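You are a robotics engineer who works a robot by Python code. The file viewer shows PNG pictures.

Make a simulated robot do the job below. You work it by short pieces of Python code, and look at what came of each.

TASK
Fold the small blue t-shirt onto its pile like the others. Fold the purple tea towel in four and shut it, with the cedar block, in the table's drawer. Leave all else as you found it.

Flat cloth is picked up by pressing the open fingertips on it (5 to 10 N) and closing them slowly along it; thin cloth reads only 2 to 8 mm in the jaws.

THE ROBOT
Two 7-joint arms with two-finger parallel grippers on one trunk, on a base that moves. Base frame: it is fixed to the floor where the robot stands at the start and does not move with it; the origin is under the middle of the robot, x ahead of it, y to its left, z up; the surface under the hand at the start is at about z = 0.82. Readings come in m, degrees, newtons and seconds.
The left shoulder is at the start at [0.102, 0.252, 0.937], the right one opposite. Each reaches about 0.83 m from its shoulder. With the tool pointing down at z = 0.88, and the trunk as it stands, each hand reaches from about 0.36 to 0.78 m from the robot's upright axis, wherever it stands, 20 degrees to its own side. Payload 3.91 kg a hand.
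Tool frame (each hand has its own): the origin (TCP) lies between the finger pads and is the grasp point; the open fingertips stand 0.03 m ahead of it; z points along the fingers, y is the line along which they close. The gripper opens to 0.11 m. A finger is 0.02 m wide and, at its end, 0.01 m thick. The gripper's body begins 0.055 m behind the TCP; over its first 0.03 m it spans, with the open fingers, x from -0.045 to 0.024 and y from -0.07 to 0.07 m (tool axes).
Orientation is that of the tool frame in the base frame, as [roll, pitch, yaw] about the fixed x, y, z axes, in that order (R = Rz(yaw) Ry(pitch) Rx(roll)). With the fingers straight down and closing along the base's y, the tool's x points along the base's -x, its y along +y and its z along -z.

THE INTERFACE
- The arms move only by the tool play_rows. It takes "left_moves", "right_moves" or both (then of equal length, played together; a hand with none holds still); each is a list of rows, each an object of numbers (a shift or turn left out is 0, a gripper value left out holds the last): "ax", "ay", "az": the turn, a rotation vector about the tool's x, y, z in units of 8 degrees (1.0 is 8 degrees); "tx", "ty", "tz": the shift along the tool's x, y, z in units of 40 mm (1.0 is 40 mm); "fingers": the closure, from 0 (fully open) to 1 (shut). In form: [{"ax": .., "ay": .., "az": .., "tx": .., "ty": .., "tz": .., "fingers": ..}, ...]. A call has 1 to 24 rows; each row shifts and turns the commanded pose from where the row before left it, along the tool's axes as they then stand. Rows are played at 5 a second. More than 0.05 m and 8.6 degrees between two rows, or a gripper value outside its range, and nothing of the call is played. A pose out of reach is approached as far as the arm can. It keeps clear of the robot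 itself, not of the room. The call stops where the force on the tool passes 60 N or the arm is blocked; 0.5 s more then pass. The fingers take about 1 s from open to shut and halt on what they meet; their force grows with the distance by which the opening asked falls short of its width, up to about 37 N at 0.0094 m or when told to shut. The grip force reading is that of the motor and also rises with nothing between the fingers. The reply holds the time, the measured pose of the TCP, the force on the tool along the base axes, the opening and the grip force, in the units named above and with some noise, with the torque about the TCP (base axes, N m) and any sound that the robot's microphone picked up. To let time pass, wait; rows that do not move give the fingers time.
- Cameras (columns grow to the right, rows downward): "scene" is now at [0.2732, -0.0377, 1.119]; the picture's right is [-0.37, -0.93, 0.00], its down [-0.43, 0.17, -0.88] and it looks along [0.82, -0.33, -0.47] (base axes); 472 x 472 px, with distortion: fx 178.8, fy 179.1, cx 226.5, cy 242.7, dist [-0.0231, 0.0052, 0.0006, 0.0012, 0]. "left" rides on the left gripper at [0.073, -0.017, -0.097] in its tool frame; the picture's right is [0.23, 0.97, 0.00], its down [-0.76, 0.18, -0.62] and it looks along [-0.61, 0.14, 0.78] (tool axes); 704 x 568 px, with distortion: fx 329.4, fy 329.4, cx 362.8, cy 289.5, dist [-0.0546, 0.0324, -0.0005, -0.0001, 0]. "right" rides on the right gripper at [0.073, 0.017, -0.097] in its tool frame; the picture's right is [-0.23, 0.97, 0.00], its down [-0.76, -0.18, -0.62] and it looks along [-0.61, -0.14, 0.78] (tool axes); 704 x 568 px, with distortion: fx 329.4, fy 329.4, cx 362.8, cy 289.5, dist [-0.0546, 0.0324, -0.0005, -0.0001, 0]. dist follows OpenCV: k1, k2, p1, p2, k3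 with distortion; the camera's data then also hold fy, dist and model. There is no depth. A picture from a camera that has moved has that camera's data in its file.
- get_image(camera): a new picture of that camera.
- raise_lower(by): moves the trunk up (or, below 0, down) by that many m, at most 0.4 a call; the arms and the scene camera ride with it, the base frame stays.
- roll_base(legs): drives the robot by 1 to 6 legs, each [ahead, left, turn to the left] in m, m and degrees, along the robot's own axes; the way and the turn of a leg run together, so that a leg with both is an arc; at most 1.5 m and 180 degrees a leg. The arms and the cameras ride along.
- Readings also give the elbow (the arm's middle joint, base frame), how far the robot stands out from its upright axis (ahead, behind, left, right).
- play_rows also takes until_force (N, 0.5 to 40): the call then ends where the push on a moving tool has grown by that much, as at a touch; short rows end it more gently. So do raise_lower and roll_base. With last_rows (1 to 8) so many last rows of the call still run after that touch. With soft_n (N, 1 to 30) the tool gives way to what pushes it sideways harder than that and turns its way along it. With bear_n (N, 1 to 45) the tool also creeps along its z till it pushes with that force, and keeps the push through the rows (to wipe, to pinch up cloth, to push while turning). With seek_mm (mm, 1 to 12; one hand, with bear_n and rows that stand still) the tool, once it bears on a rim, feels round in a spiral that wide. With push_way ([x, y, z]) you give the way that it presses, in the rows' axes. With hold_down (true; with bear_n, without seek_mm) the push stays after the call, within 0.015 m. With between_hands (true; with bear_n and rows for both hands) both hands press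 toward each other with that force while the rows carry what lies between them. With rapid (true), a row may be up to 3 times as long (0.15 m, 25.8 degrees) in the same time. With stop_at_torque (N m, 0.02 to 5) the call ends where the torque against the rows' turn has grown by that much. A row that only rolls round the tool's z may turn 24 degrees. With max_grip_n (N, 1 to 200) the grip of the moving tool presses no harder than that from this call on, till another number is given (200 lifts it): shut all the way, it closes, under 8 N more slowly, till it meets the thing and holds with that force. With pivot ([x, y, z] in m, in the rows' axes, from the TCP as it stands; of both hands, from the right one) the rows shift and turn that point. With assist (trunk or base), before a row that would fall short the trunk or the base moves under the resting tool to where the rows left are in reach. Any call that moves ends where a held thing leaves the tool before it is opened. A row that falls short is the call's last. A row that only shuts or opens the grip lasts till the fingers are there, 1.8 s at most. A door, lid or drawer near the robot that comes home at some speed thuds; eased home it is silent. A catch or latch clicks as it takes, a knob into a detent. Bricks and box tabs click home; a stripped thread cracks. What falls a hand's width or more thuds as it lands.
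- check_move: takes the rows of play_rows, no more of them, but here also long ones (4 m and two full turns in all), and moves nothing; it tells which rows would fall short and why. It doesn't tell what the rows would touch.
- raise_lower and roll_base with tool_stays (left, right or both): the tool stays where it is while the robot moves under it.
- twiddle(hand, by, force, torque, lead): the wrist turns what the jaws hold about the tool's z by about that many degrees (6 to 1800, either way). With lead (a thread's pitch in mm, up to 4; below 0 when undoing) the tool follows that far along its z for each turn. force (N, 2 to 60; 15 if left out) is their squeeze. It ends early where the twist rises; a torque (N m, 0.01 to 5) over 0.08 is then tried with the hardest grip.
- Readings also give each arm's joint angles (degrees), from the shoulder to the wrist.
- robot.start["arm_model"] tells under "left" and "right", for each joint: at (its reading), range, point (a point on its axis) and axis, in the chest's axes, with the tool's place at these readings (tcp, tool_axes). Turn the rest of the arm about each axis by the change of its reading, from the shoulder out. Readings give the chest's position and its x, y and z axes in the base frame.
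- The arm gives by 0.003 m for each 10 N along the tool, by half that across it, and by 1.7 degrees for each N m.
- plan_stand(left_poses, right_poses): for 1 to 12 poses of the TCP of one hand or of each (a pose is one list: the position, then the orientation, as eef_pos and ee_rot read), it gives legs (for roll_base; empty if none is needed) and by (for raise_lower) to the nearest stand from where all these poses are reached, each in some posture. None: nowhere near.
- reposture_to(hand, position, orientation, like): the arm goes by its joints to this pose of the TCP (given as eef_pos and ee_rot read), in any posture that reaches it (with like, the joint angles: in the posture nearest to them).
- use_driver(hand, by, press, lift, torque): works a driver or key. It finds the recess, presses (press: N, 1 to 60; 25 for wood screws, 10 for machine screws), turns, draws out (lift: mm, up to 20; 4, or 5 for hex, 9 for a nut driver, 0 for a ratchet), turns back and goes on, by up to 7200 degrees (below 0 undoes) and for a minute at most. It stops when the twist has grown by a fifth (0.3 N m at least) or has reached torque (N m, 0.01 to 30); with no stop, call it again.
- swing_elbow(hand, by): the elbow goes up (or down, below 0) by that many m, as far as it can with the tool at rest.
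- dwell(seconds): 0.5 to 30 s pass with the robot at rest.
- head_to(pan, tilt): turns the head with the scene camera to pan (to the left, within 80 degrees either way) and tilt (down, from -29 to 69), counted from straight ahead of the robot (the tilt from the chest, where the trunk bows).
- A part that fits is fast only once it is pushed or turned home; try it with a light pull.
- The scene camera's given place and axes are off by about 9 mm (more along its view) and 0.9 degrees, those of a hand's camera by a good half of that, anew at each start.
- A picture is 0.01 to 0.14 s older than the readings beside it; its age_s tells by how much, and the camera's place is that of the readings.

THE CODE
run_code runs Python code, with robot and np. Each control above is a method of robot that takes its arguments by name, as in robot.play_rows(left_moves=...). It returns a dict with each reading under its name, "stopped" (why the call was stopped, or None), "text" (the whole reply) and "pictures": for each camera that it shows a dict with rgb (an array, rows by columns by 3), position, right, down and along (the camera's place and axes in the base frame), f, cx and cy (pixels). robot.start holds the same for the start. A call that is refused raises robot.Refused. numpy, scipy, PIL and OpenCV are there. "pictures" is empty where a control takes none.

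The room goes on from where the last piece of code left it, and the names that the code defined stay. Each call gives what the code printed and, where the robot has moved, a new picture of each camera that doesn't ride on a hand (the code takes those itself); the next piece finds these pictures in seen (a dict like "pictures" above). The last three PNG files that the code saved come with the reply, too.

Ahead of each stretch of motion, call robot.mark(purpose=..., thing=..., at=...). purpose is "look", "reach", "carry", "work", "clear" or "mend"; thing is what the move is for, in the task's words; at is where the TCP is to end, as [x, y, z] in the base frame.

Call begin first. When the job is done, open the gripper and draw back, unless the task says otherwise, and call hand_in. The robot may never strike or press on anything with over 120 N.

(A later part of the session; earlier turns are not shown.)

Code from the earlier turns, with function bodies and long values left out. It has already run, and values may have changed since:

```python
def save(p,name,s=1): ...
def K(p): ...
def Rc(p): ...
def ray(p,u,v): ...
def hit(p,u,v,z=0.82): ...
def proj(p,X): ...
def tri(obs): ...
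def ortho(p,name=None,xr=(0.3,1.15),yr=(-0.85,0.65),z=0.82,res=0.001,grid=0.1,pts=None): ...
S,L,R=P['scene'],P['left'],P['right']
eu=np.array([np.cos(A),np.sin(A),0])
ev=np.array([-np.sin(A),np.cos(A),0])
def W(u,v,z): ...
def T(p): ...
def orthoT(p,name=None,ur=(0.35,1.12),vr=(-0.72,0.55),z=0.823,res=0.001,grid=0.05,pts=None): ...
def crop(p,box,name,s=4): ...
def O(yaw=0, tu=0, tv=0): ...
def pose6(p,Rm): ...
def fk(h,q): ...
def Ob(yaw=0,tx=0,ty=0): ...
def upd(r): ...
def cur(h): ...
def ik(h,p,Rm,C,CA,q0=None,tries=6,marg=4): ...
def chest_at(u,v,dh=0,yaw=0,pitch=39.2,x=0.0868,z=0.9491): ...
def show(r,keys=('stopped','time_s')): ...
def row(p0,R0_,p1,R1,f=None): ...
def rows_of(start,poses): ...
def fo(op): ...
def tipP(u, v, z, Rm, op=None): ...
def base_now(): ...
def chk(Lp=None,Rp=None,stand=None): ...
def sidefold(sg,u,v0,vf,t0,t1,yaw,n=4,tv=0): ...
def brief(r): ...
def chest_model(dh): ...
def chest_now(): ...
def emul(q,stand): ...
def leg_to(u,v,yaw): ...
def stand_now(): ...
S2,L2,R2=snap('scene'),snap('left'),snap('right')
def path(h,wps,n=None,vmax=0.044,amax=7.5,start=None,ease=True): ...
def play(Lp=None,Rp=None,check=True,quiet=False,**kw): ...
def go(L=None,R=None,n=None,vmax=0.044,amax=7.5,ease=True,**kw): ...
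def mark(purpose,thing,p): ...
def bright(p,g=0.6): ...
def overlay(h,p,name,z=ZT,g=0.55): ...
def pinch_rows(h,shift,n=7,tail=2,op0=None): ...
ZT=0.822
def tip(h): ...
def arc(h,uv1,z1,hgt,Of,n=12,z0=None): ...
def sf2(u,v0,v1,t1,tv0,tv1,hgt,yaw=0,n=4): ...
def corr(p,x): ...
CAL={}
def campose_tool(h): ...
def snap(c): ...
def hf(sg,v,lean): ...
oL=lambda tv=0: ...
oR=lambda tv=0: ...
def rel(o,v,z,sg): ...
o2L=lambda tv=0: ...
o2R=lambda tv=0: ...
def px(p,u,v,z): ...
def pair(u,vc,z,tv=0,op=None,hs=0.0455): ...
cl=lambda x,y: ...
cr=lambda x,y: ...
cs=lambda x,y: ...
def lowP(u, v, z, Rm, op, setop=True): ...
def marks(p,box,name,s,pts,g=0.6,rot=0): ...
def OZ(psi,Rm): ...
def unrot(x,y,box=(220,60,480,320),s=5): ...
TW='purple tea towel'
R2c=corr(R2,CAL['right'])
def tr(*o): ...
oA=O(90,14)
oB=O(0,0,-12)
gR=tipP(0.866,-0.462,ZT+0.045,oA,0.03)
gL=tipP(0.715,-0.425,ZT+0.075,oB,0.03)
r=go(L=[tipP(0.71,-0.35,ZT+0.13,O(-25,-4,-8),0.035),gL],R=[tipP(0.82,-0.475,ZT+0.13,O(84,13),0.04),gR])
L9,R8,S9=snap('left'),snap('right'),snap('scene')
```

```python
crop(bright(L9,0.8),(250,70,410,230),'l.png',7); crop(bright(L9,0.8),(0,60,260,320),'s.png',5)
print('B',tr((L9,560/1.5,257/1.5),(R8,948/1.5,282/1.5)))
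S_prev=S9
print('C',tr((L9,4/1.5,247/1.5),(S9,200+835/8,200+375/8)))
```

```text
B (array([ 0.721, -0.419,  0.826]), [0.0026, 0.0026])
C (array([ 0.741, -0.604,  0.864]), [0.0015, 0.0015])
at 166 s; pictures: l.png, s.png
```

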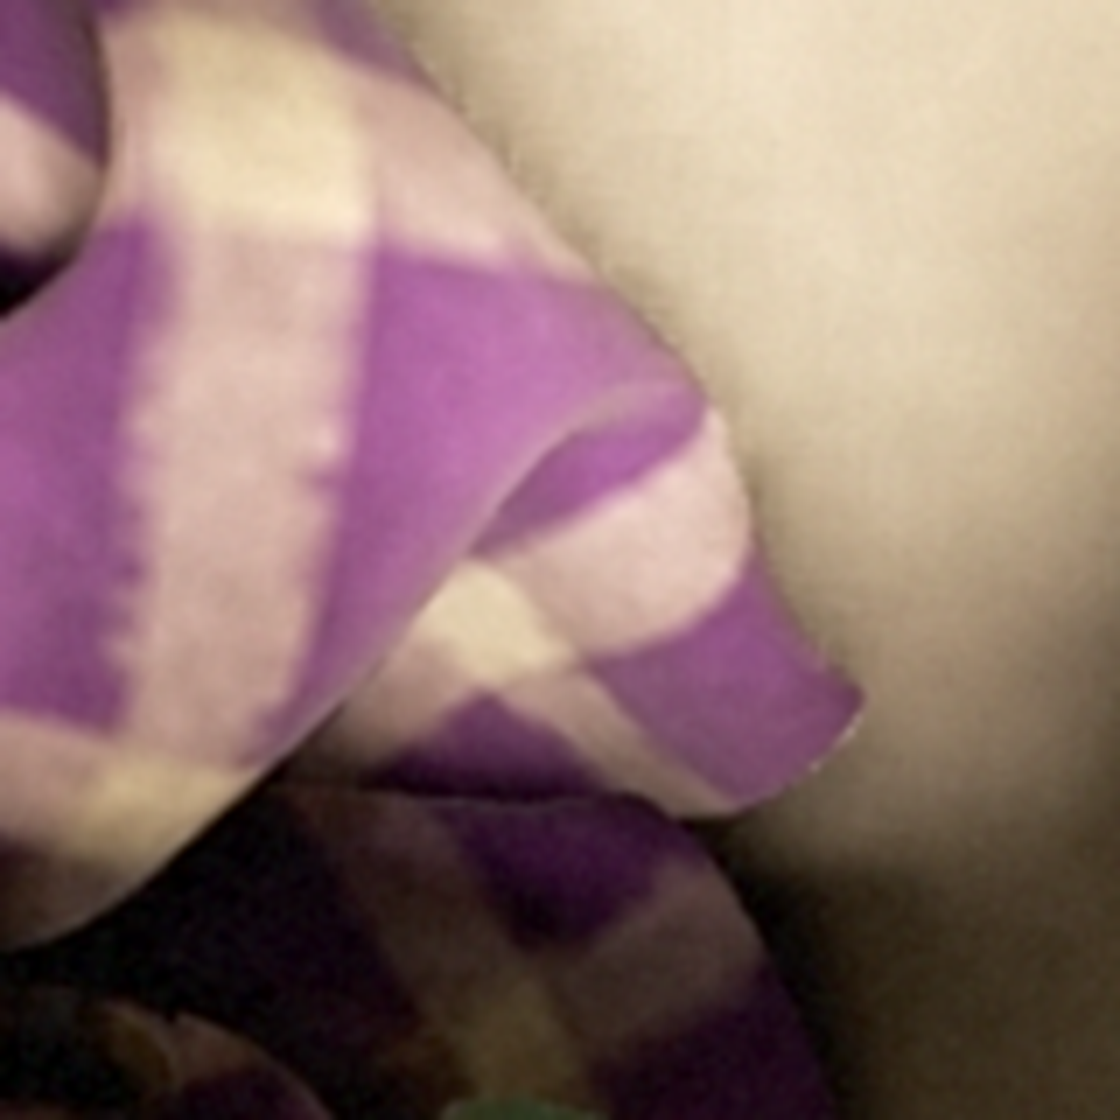

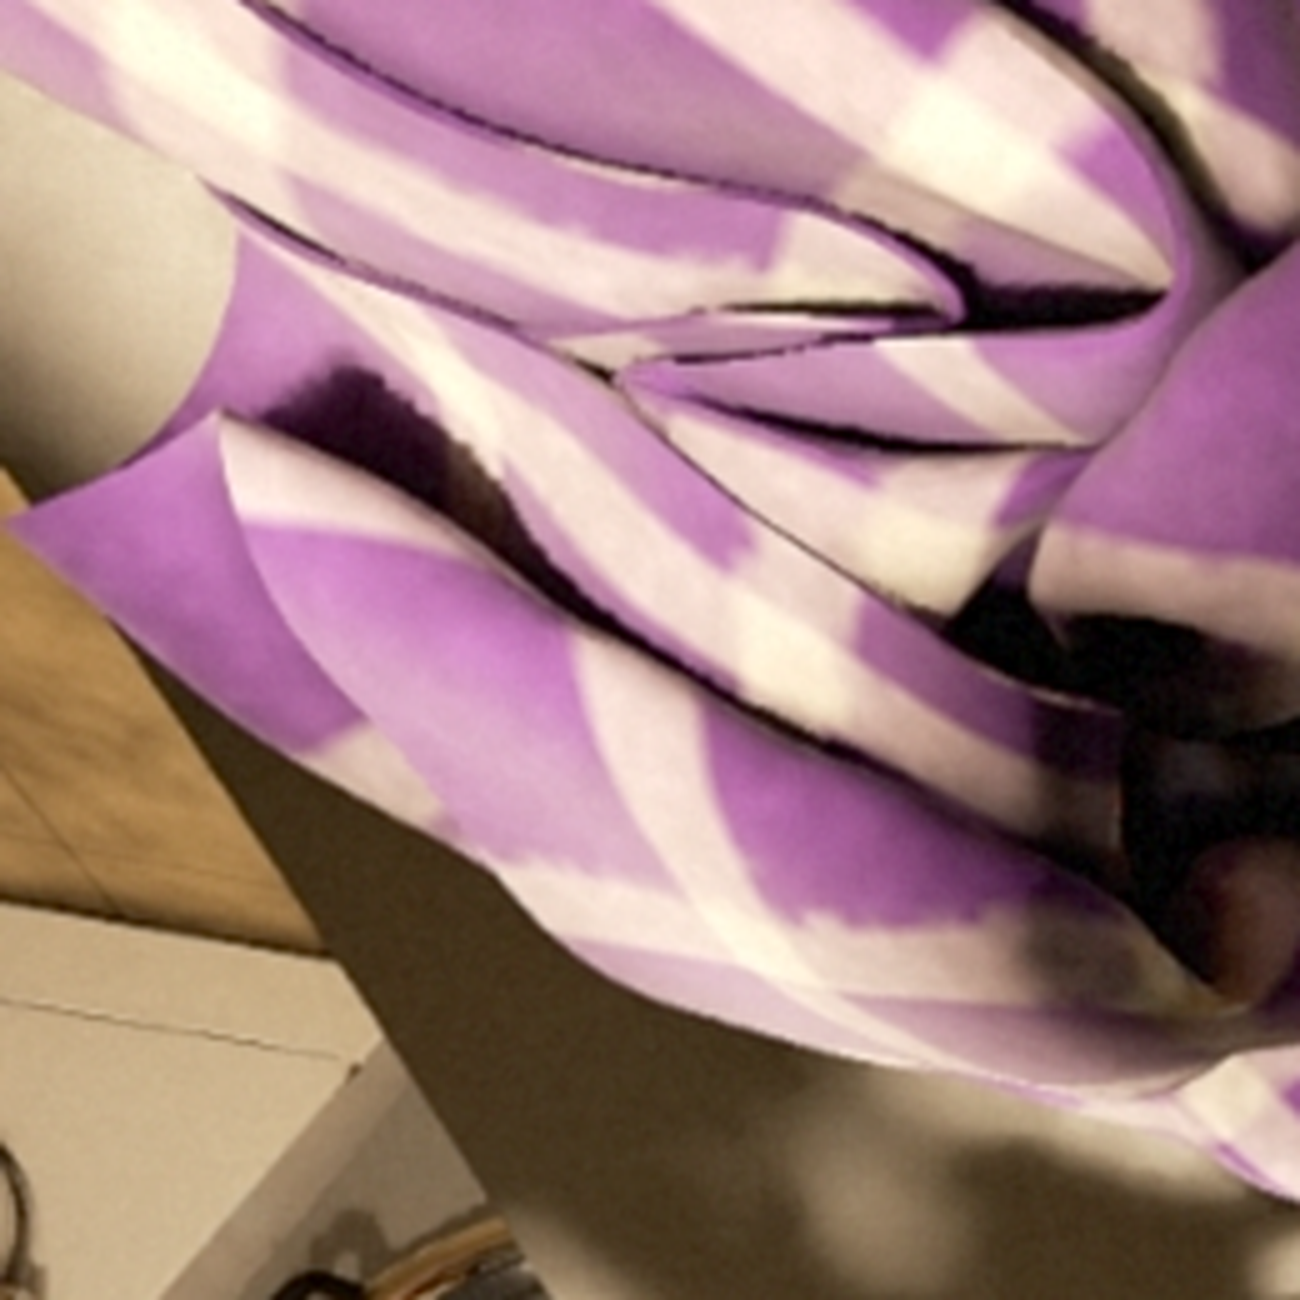

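```python
cB=lambda x,y,z:np.round(T(hit(L9,250+x/7,70+y/7,z)),3)
print('B tip',cB(862,697,0.826),'cross',cB(490,620,0.828),cB(490,620,0.835),'edge1',cB(750,540,0.826),'edge2',cB(720,815,0.828),'other',cB(600,800,0.835))
cA=lambda x,y,z:np.round(T(hit(R8,x/1.5,y/1.5,z)),3)
print('A tip',cA(485,281,0.825),'cross',cA(585,290,0.835),'e1',cA(505,205,0.825),'e2',cA(560,325,0.835))
for u in(0.858,):
  for ln in(14,8,20): print(u,ln,brief(chk(None,[tipP(u,-0.463,ZT,O(90,ln))])))
```

```text
B tip [ 0.718 -0.422  0.826] cross [ 0.717 -0.453  0.828] [ 0.713 -0.453  0.835] edge1 [ 0.707 -0.434  0.826] edge2 [ 0.731 -0.431  0.828] other [ 0.727 -0.442  0.835]
A tip [ 0.887 -0.461  0.825] cross [ 0.854 -0.455  0.835] e1 [ 0.873 -0.485  0.825] e2 [ 0.865 -0.443  0.835]
0.858 14 OK every row is in reach
0.858 8 OK every row is in reach
0.858 20 OK every row is in reach
at 166 s; pictures: scene
```

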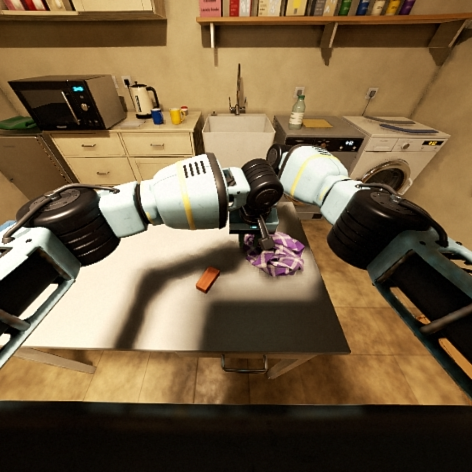

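```python
oA=O(90,10); oB=O(0,0,-8)
gR=tipP(0.859,-0.457,ZT+0.005,oA,0.03); gL=tipP(0.716,-0.444,ZT+0.005,oB,0.026)
r=go(L=[tipP(0.716,-0.440,ZT+0.035,oB,0.026),gL],R=[tipP(0.860,-0.458,ZT+0.025,oA,0.03),gR],n=5,quiet=True)
r=robot.play_rows(left_moves=[{}]*5,right_moves=[{}]*5,bear_n=7); show(r)
L9,R8=snap('left'),snap('right'); save(bright(L9),'s.png',1.3)
r=robot.play_rows(left_moves=pinch_rows('left',-ev*0.007,4,3),right_moves=pinch_rows('right',-eu*0.010,4,3),bear_n=7); show(r)
L9,R8=snap('left'),snap('right'); save(bright(L9),'l.png',1.3); save(bright(R8),'r.png',1.3)
```

```text
stopped: None t 168.7
left T [ 0.7124 -0.4444  0.8527] rot [-179.7, 8.1, 169.6] F [-0.6, 1.2, 7.8] open 0.0259 g 0.1 q [106.1, -4.9, -90.4, 65.0, 72.3, -82.8, 70.3] elb [ 0.55 -0.17  1.07]
right T [ 0.8583 -0.4607  0.8504] rot [-179.8, 10.4, -100.2] F [1.6, -0.5, 6.0] open 0.0299 g 0.0 q [107.9, -3.8, -83.5, 13.5, 90.9, -79.4, -73.7] elb [ 0.56 -0.56  1.08]
left_mean force [-0.13, 0.6, 4.44]
right_mean force [1.01, -0.2, 3.7]
stopped: None t 169.4
left T [ 0.7124 -0.447   0.8525] rot [-179.6, 8.1, 170.0] F [-0.9, 1.7, 7.1] open 0.013 g 0.1 q [106.0, -5.3, -90.4, 64.5, 72.1, -82.7, 70.6] elb [ 0.55 -0.17  1.07]
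right T [ 0.8555 -0.4601  0.8503] rot [-179.9, 10.2, -100.1] F [0.0, -0.5, 7.9] open 0.0151 g 0.5 q [107.5, -0.9, -83.8, 19.9, 90.4, -79.4, -70.2] elb [ 0.56 -0.58  1.08]
at 169 s; pictures: scene, s.png, l.png, r.png
```

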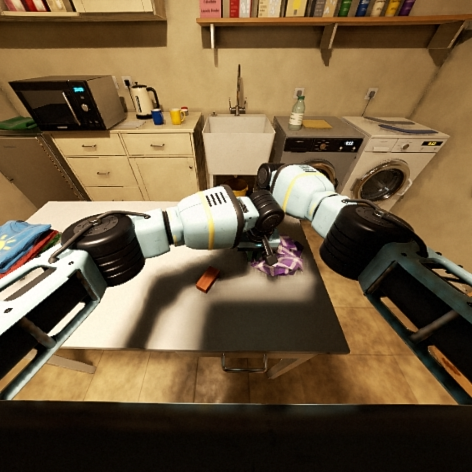

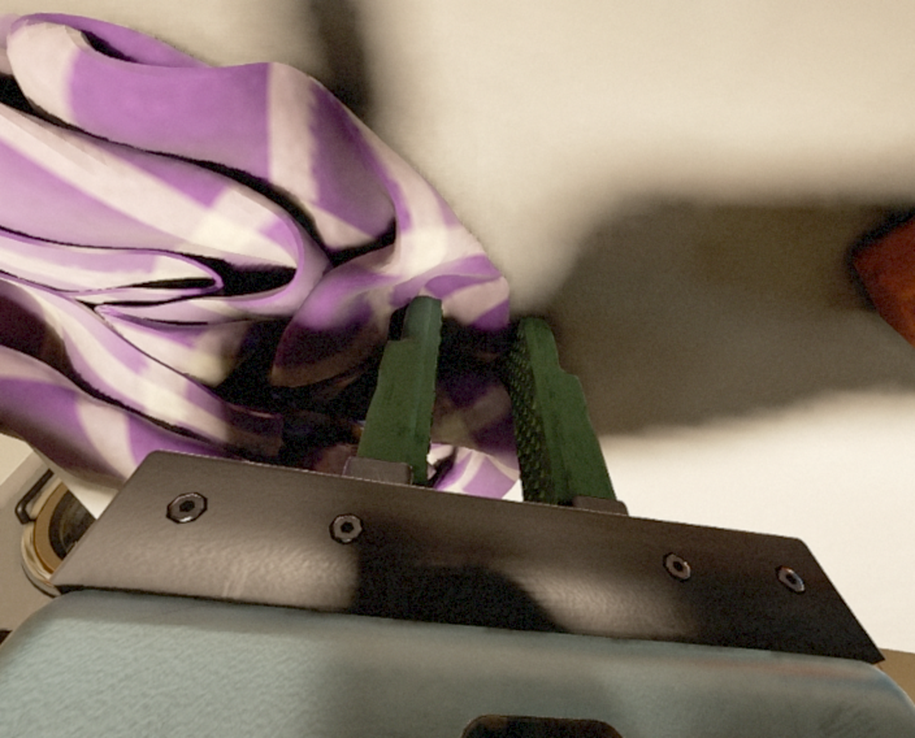

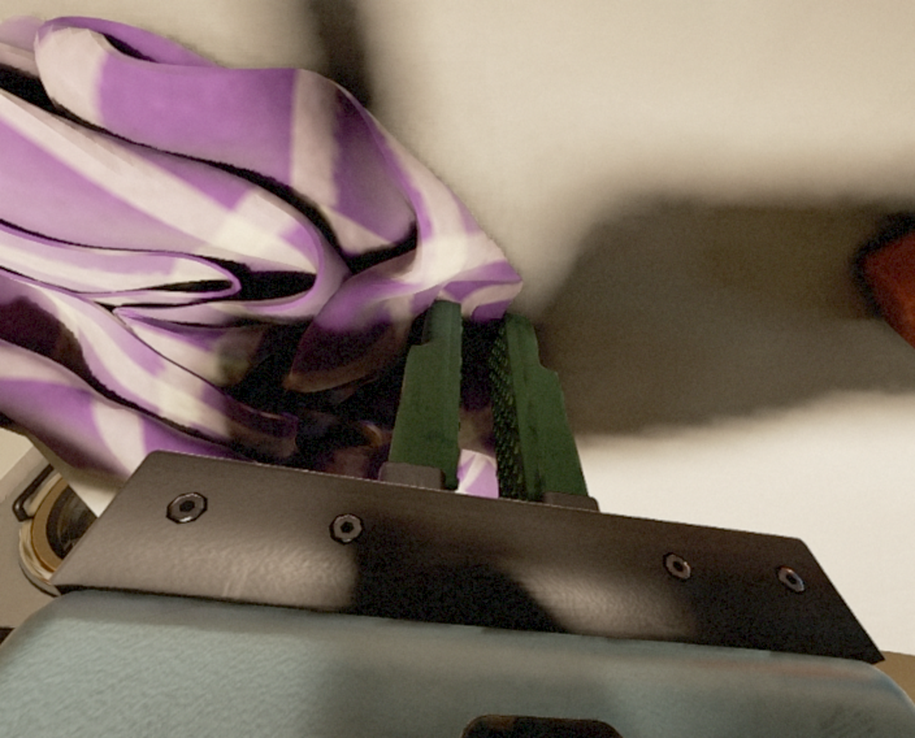

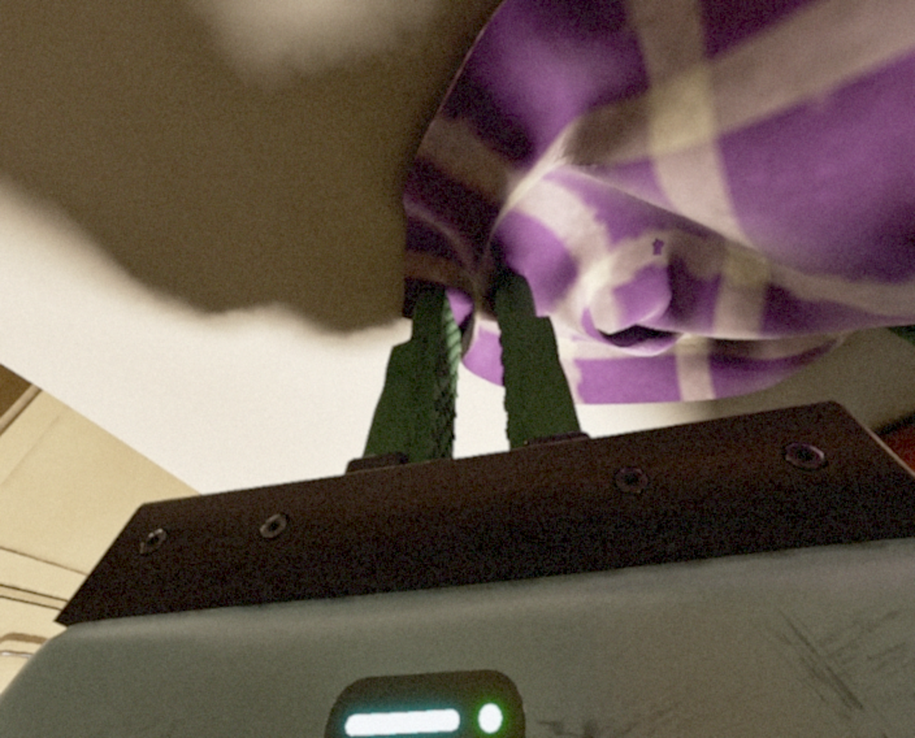

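```python
print(r['text'][:700])
```

```text
time_s: 169.4
left_eef_pos: [0.62, -0.5683, 0.8525]
left_ee_rot: [-179.6, 8.1, 170.0]
left_ft_force: [-0.9, 1.7, 7.1]
left_ft_torque: [-0.04, 0.02, -0.01]
left_opening: 0.013
left_gripper_force: 0.1
left_joint angles: [106.0, -5.3, -90.4, 64.5, 72.1, -82.7, 70.6]
left_elbow: [0.5119, -0.267, 1.0679]
right_eef_pos: [0.7584, -0.607, 0.8503]
right_ee_rot: [-179.9, 10.2, -100.1]
right_ft_force: [0.0, -0.5, 7.9]
right_ft_torque: [-0.08, 0.12, 0.01]
right_opening: 0.0151
right_gripper_force: 0.5
right_joint angles: [107.5, -0.9, -83.8, 19.9, 90.4, -79.4, -70.2]
right_elbow: [0.4489, -0.6699, 1.0791]
right hand out of reach, approached as far as the arm can: row 2 (row 2: joint 4 at its end (1 is a
at 169 s; pictures: none, as the robot has not moved
```

```python
r=robot.play_rows(left_moves=pinch_rows('left',-ev*0.003,1,4),right_moves=pinch_rows('right',-eu*0.006,1,4),bear_n=6); show(r); print([l for l in r['text'].split('\n') if 'reach' in l])
L9,R8=snap('left'),snap('right'); save(bright(L9),'l.png',1.3); save(bright(R8),'r.png',1.3)
```

```text
stopped: None t 170.6
left T [ 0.7123 -0.4503  0.8528] rot [179.8, 8.3, 169.8] F [0.5, 1.4, 6.4] open 0.0 g 28.8 q [105.6, -6.4, -90.8, 63.0, 71.9, -82.8, 70.3] elb [ 0.55 -0.18  1.07]
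right T [ 0.851  -0.4599  0.851 ] rot [-179.6, 10.3, -100.1] F [1.9, 0.9, 5.9] open 0.0022 g 36.8 q [105.7, 2.6, -80.1, 27.5, 85.9, -79.7, -66.3] elb [ 0.56 -0.6   1.07]
left_mean force [0.55, 1.67, 7.02]
right_mean force [1.86, 0.78, 6.39]
[]
at 171 s; pictures: scene, l.png, r.png
```

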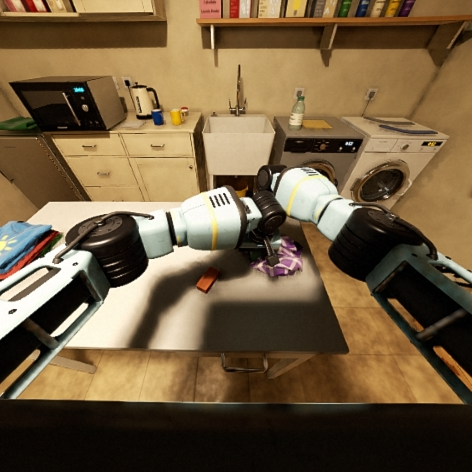

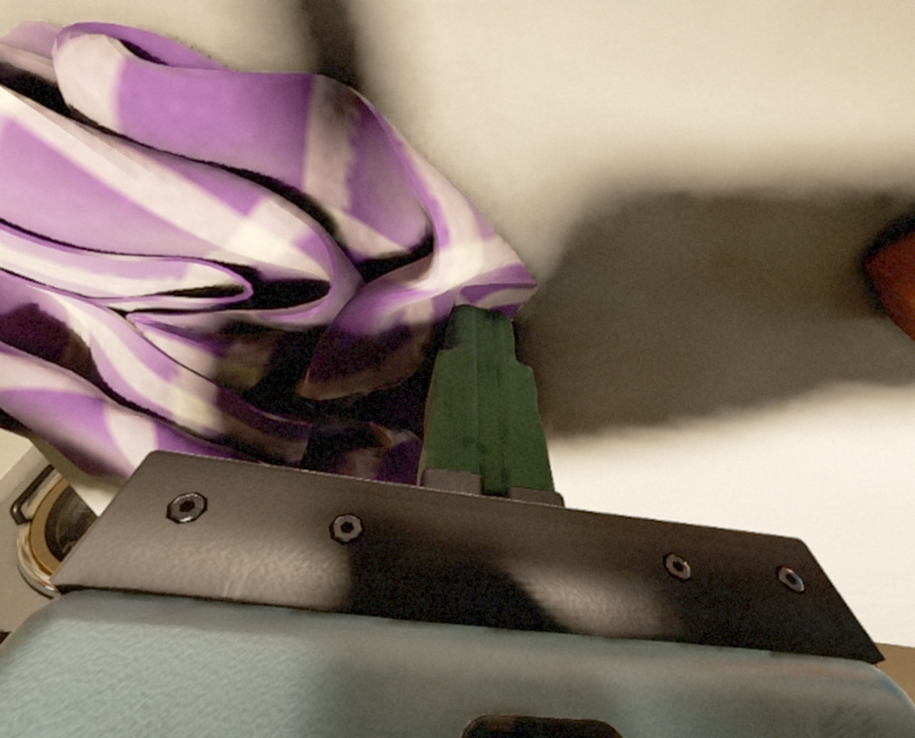

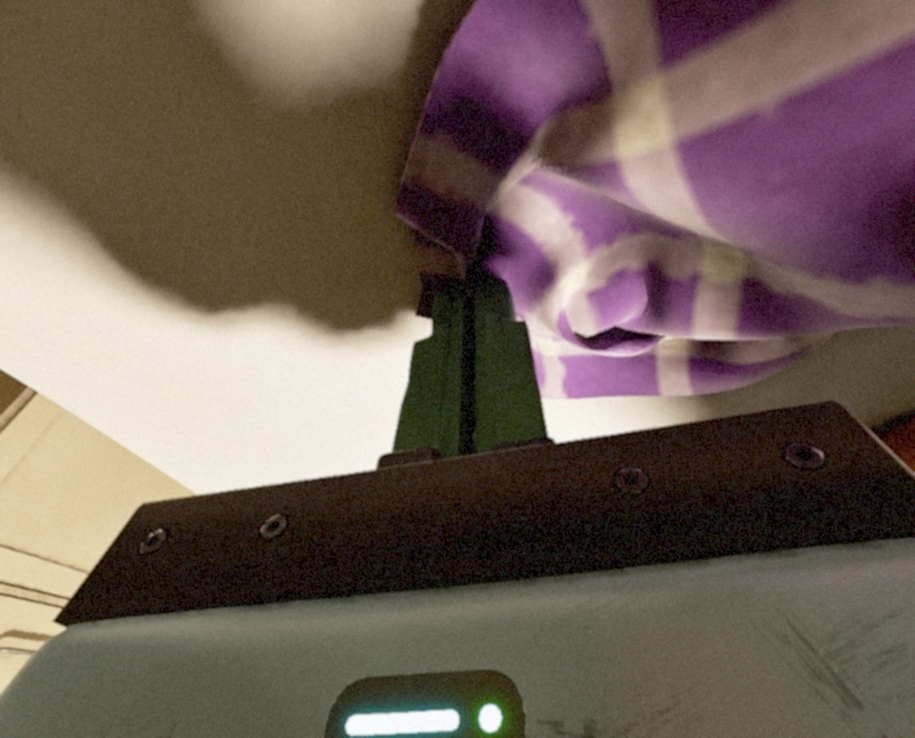

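```python
mark('mend',TW,tipP(0.716,-0.435,ZT,oB))
oB=O(0,-3,-6)
r=go(L=[tipP(0.716,-0.449,ZT+0.012,oB,0.0),tipP(0.716,-0.436,ZT+0.03,oB,0.026)],n=4)
L9=snap('left'); overlay('left',L9,'l.png',ZT+0.002,0.55); crop(bright(L9,0.55),(290,130,450,290),'s.png',6)
```

```text
stopped: None t 171.9
left T [ 0.713  -0.435   0.8795] rot [-176.8, 5.7, 169.4] F [-0.2, -0.1, -0.4] open 0.0259 g 0.0 q [106.7, -1.8, -86.9, 67.8, 75.1, -84.3, 68.6] elb [ 0.56 -0.15  1.08]
right T [ 0.8511 -0.46    0.851 ] rot [-179.7, 10.4, -100.1] F [1.6, 1.3, 6.2] open 0.0022 g 37.1 q [105.7, 2.6, -80.1, 27.5, 85.9, -79.8, -66.2] elb [ 0.56 -0.6   1.07]
at 172 s; pictures: scene, l.png, s.png
```

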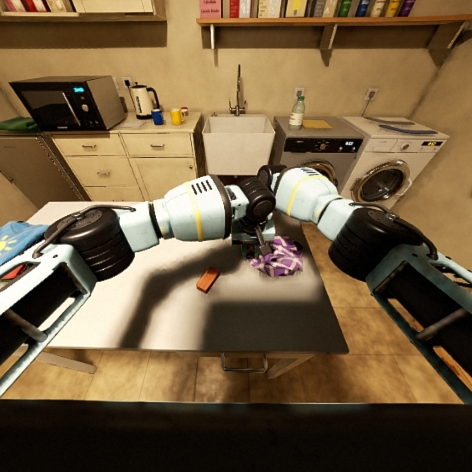

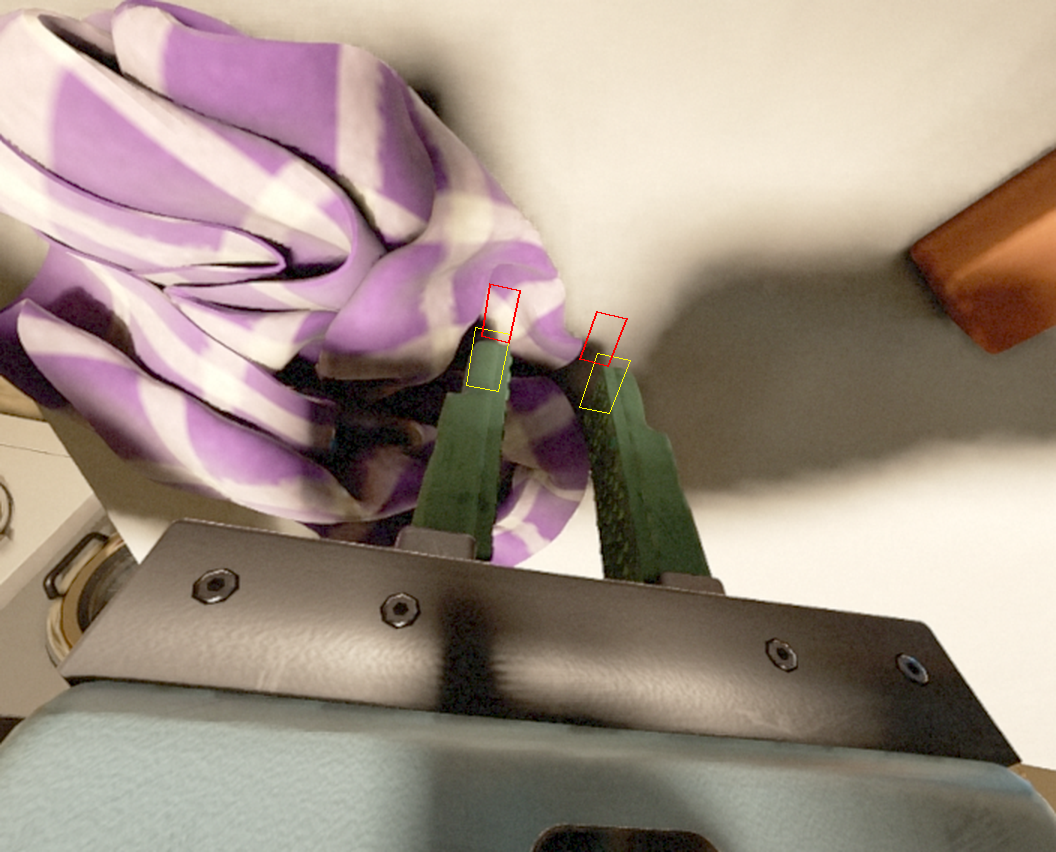

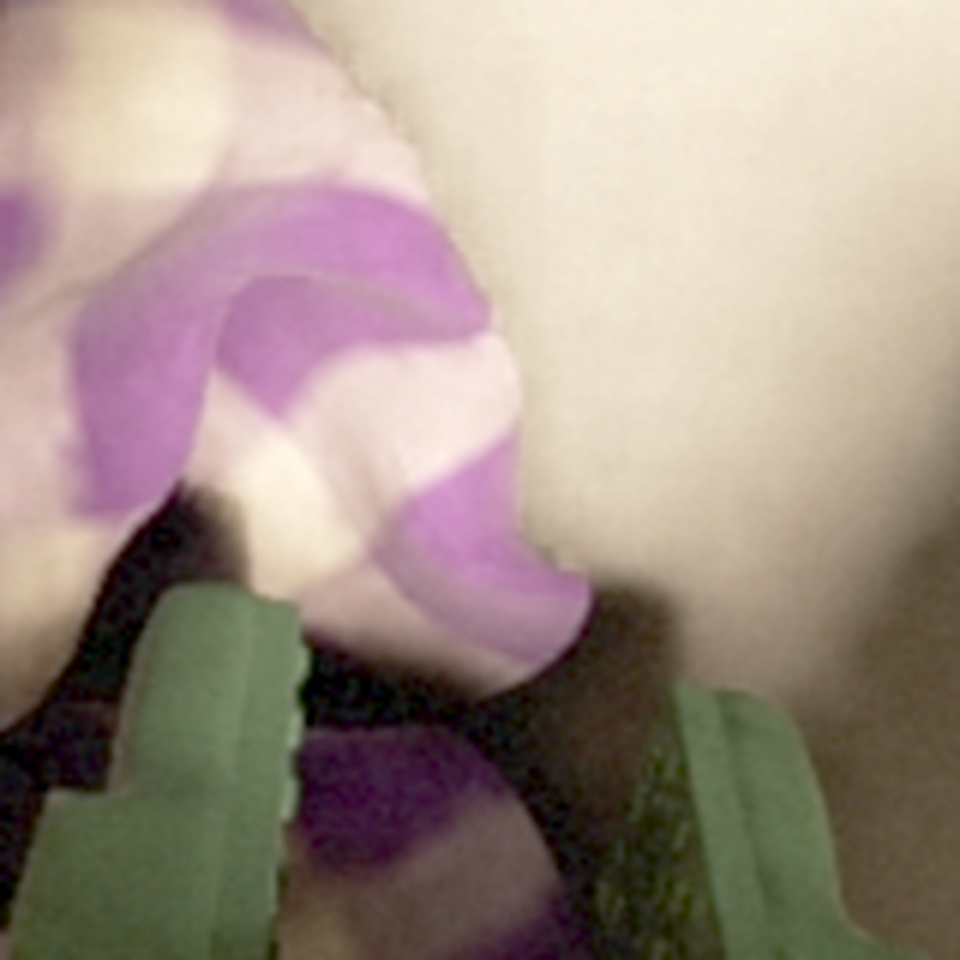

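```python
oB=O(0,-3,-4)
r=go(L=[tipP(0.718,-0.438,ZT+0.004,oB,0.028)],n=3,quiet=True)
r=robot.play_rows(left_moves=[{}]*4+pinch_rows('left',-ev*0.010,4,4),bear_n=7); show(r)
L9=snap('left'); crop(bright(L9,0.55),(260,130,480,350),'s.png',4)
```

```text
stopped: None t 175.5
left T [ 0.7161 -0.4456  0.8524] rot [-176.8, 4.3, 169.9] F [0.3, 0.9, 6.7] open 0.0029 g 12.4 q [104.0, -5.1, -87.1, 61.3, 74.2, -82.7, 66.1] elb [ 0.55 -0.17  1.06]
right T [ 0.8506 -0.4601  0.851 ] rot [-179.7, 10.3, -100.1] F [1.2, 0.9, 6.1] open 0.0022 g 37.0 q [105.7, 2.6, -80.1, 27.5, 85.9, -79.8, -66.2] elb [ 0.56 -0.6   1.07]
left_mean force [-0.11, 1.64, 7.09]
right_mean force [1.0, 0.86, 5.99]
at 176 s; pictures: scene, s.png
```

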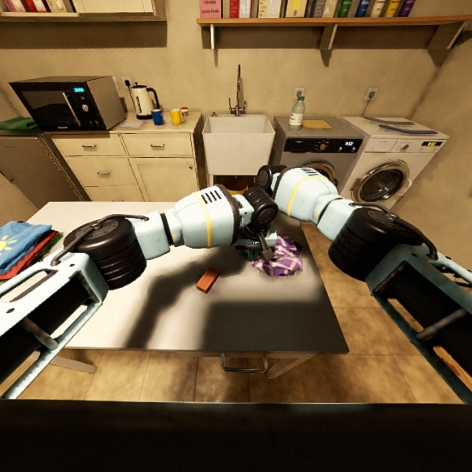

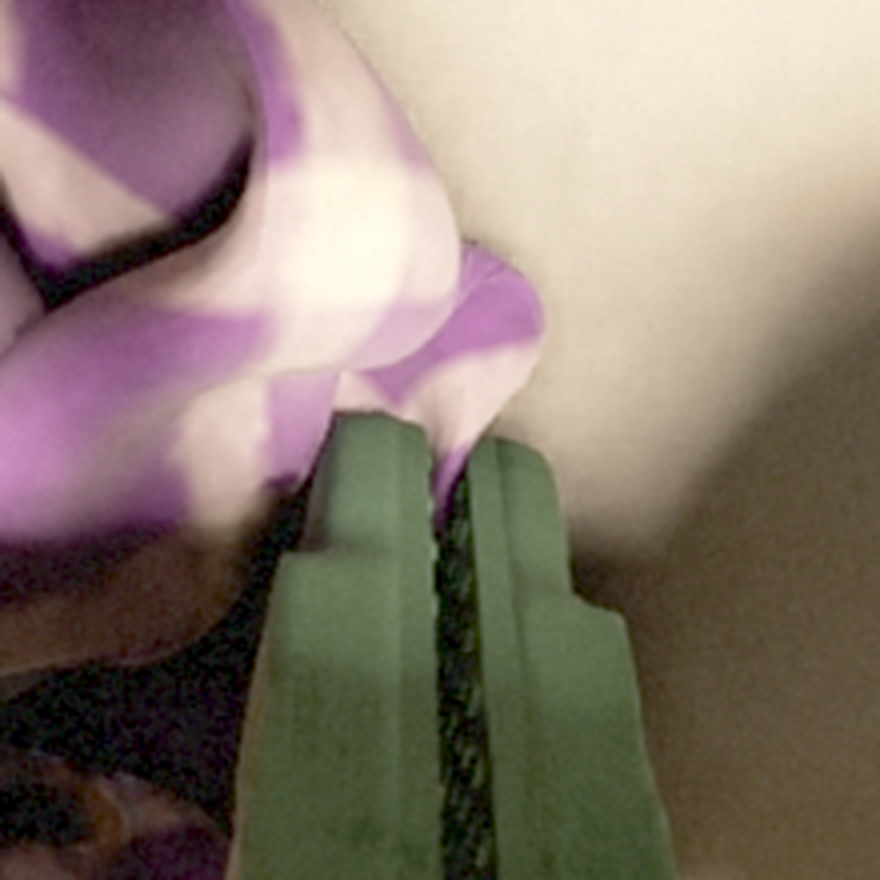

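```python
hL=lambda ln=30,tv=-15:O(-90,-ln,tv); hR=lambda ln=30,tv=-15:O(90,ln,tv)
Lw=[tipP(0.716,-0.445,ZT+0.02,O(-2,-3,-4),0),tipP(0.72,-0.42,ZT+0.13,O(-35,-12,-6),0),tipP(0.76,-0.37,ZT+0.33,hL(),0)]
Rw=[tipP(0.848,-0.456,ZT+0.02,O(90,10),0),tipP(0.825,-0.50,ZT+0.13,O(90,18,-5),0),tipP(0.76,-0.61,ZT+0.33,hR(),0)]
mark('work',TW,Lw[-1])
n=16; Lp=[(a,b,1.0) for a,b,c in path('left',Lw,n)]; Rp=[(a,b,1.0) for a,b,c in path('right',Rw,n)]
r=play(Lp,Rp)
L9,R8,S9=snap('left'),snap('right'),snap('scene'); save(bright(L9,0.8),'l.png',1.2); save(bright(R8,0.8),'r.png',1.2); crop(bright(S9,0.8),(170,60,380,310),'s.png',4)
```

```text
stopped: None t 179.2
left T [ 0.7556 -0.3561  1.1744] rot [163.0, 29.0, 71.0] F [-0.1, -1.4, -0.6] open 0.0025 g 12.4 q [123.2, 15.7, -63.0, 74.8, 92.2, -86.1, -33.8] elb [ 0.55 -0.05  1.18]
right T [ 0.7529 -0.6243  1.1722] rot [-163.0, 29.0, -92.0] F [0.4, 1.7, -1.1] open 0.0022 g 36.5 q [119.9, 47.1, -58.6, 81.2, 103.4, -94.1, -53.9] elb [ 0.48 -0.84  1.16]
at 180 s; pictures: scene, l.png, r.png, s.png
```

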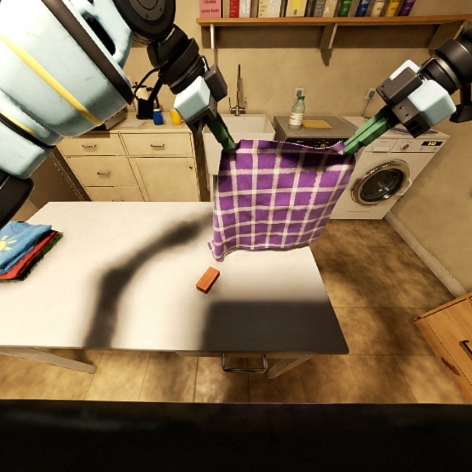

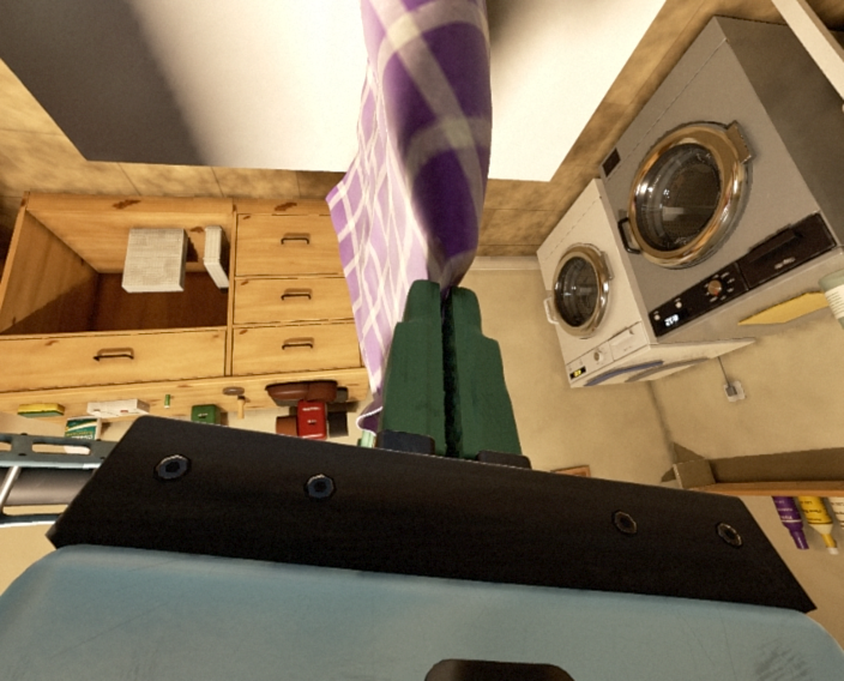

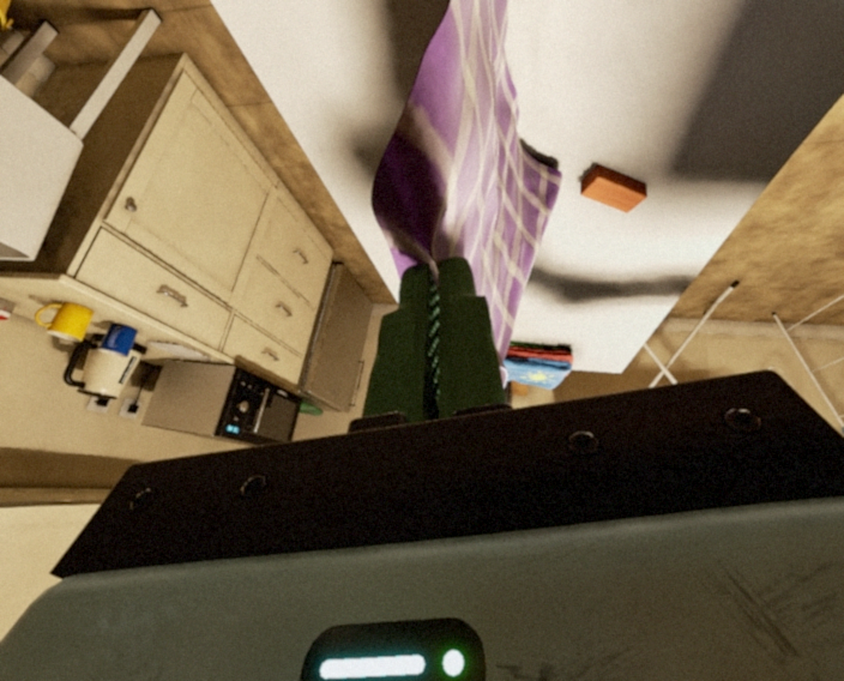

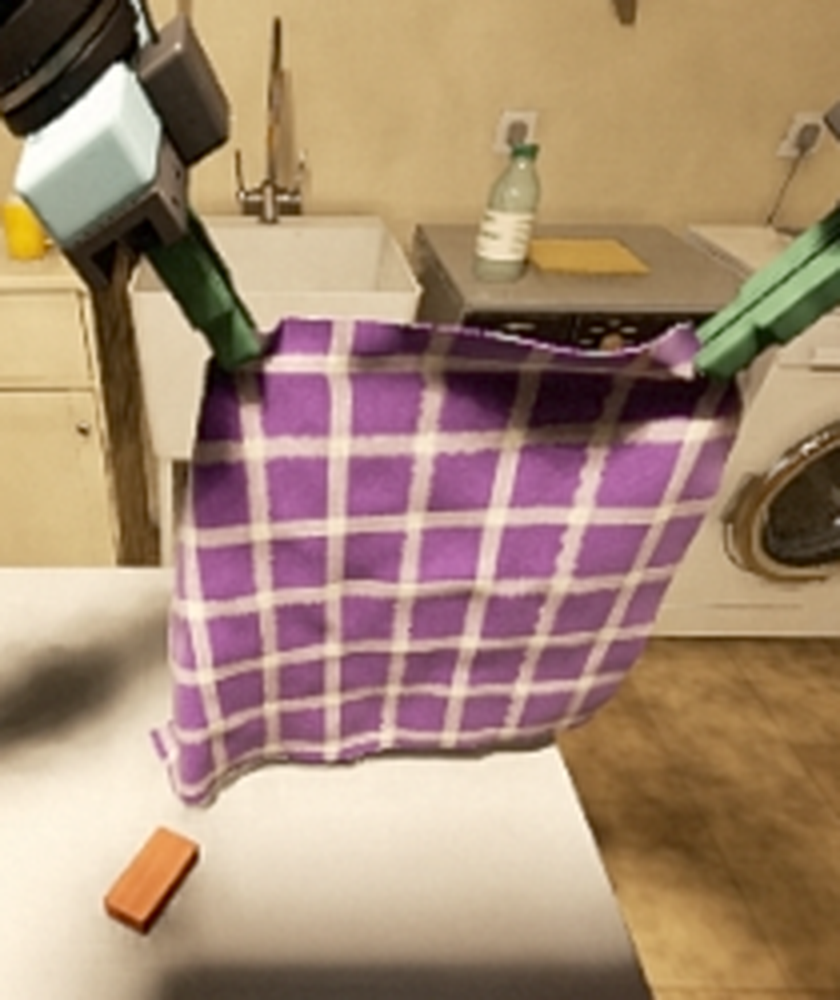

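```python
Lw=[tipP(0.76,-0.37,ZT+0.50,hL(30,-45))]; Rw=[tipP(0.76,-0.61,ZT+0.50,hR(30,-45))]
mark('work',TW,Lw[-1])
r=go(Lw,Rw,n=8)
L9,R8,S9=snap('left'),snap('right'),snap('scene'); save(bright(L9,0.8),'l.png',1.2); save(bright(R8,0.8),'r.png',1.2); crop(bright(S9,0.8),(170,0,420,290),'s.png',4)
```

```text
stopped: None t 182.3
left T [ 0.7431 -0.3561  1.3402] rot [131.2, 20.5, 57.7] F [0.2, -1.1, -0.1] open 0.0025 g 12.1 q [138.3, 16.6, -61.8, 78.6, 81.2, -80.5, -36.9] elb [ 0.53 -0.04  1.27]
right T [ 0.7418 -0.6251  1.3411] rot [-130.9, 20.8, -78.3] F [0.6, 0.8, -1.7] open 0.0022 g 37.0 q [133.5, 47.2, -53.9, 83.8, 94.8, -86.6, -59.0] elb [ 0.47 -0.84  1.22]
at 183 s; pictures: scene, l.png, r.png, s.png
```

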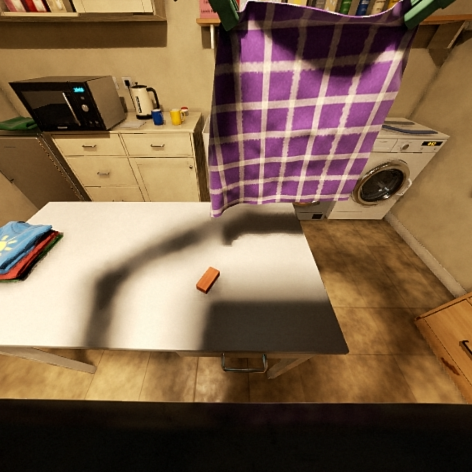

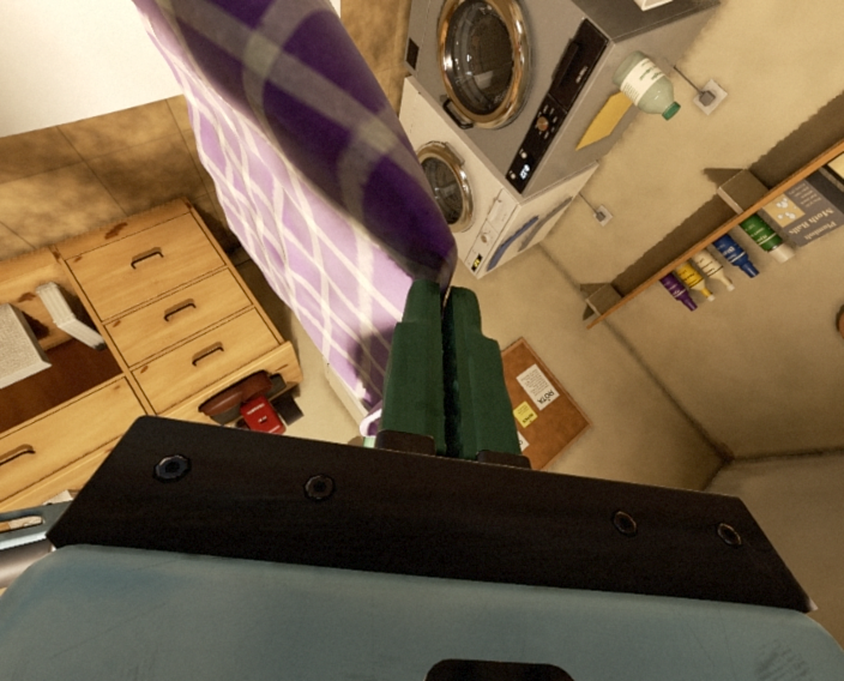

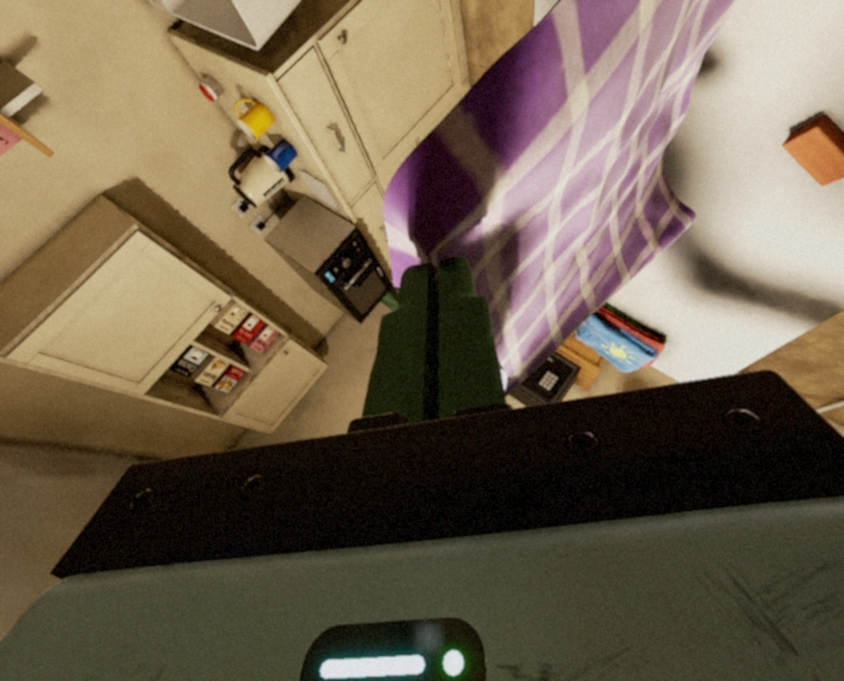

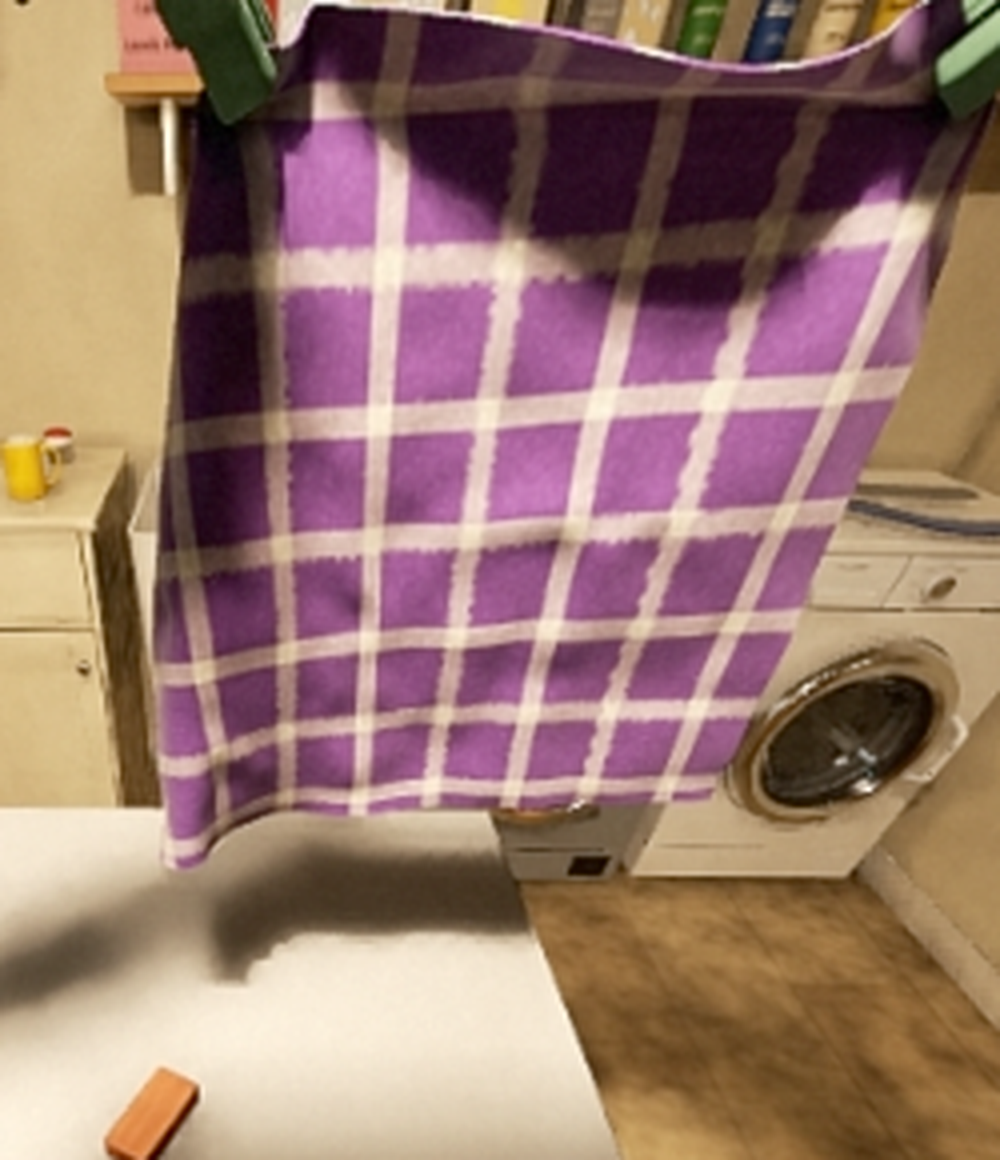

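```python
import inspect
print(tip('left'),tip('right'))
S=snap('scene'); save(S,'s.png',2)
Lq=snap('left'); save(Lq,'l.png',1)
Rq=snap('right'); save(Rq,'r.png',1)
```

```text
[ 0.76145455 -0.37094815  1.32169072] [ 0.76020697 -0.61006202  1.32273794]
at 183 s; pictures: s.png, l.png, r.png
```

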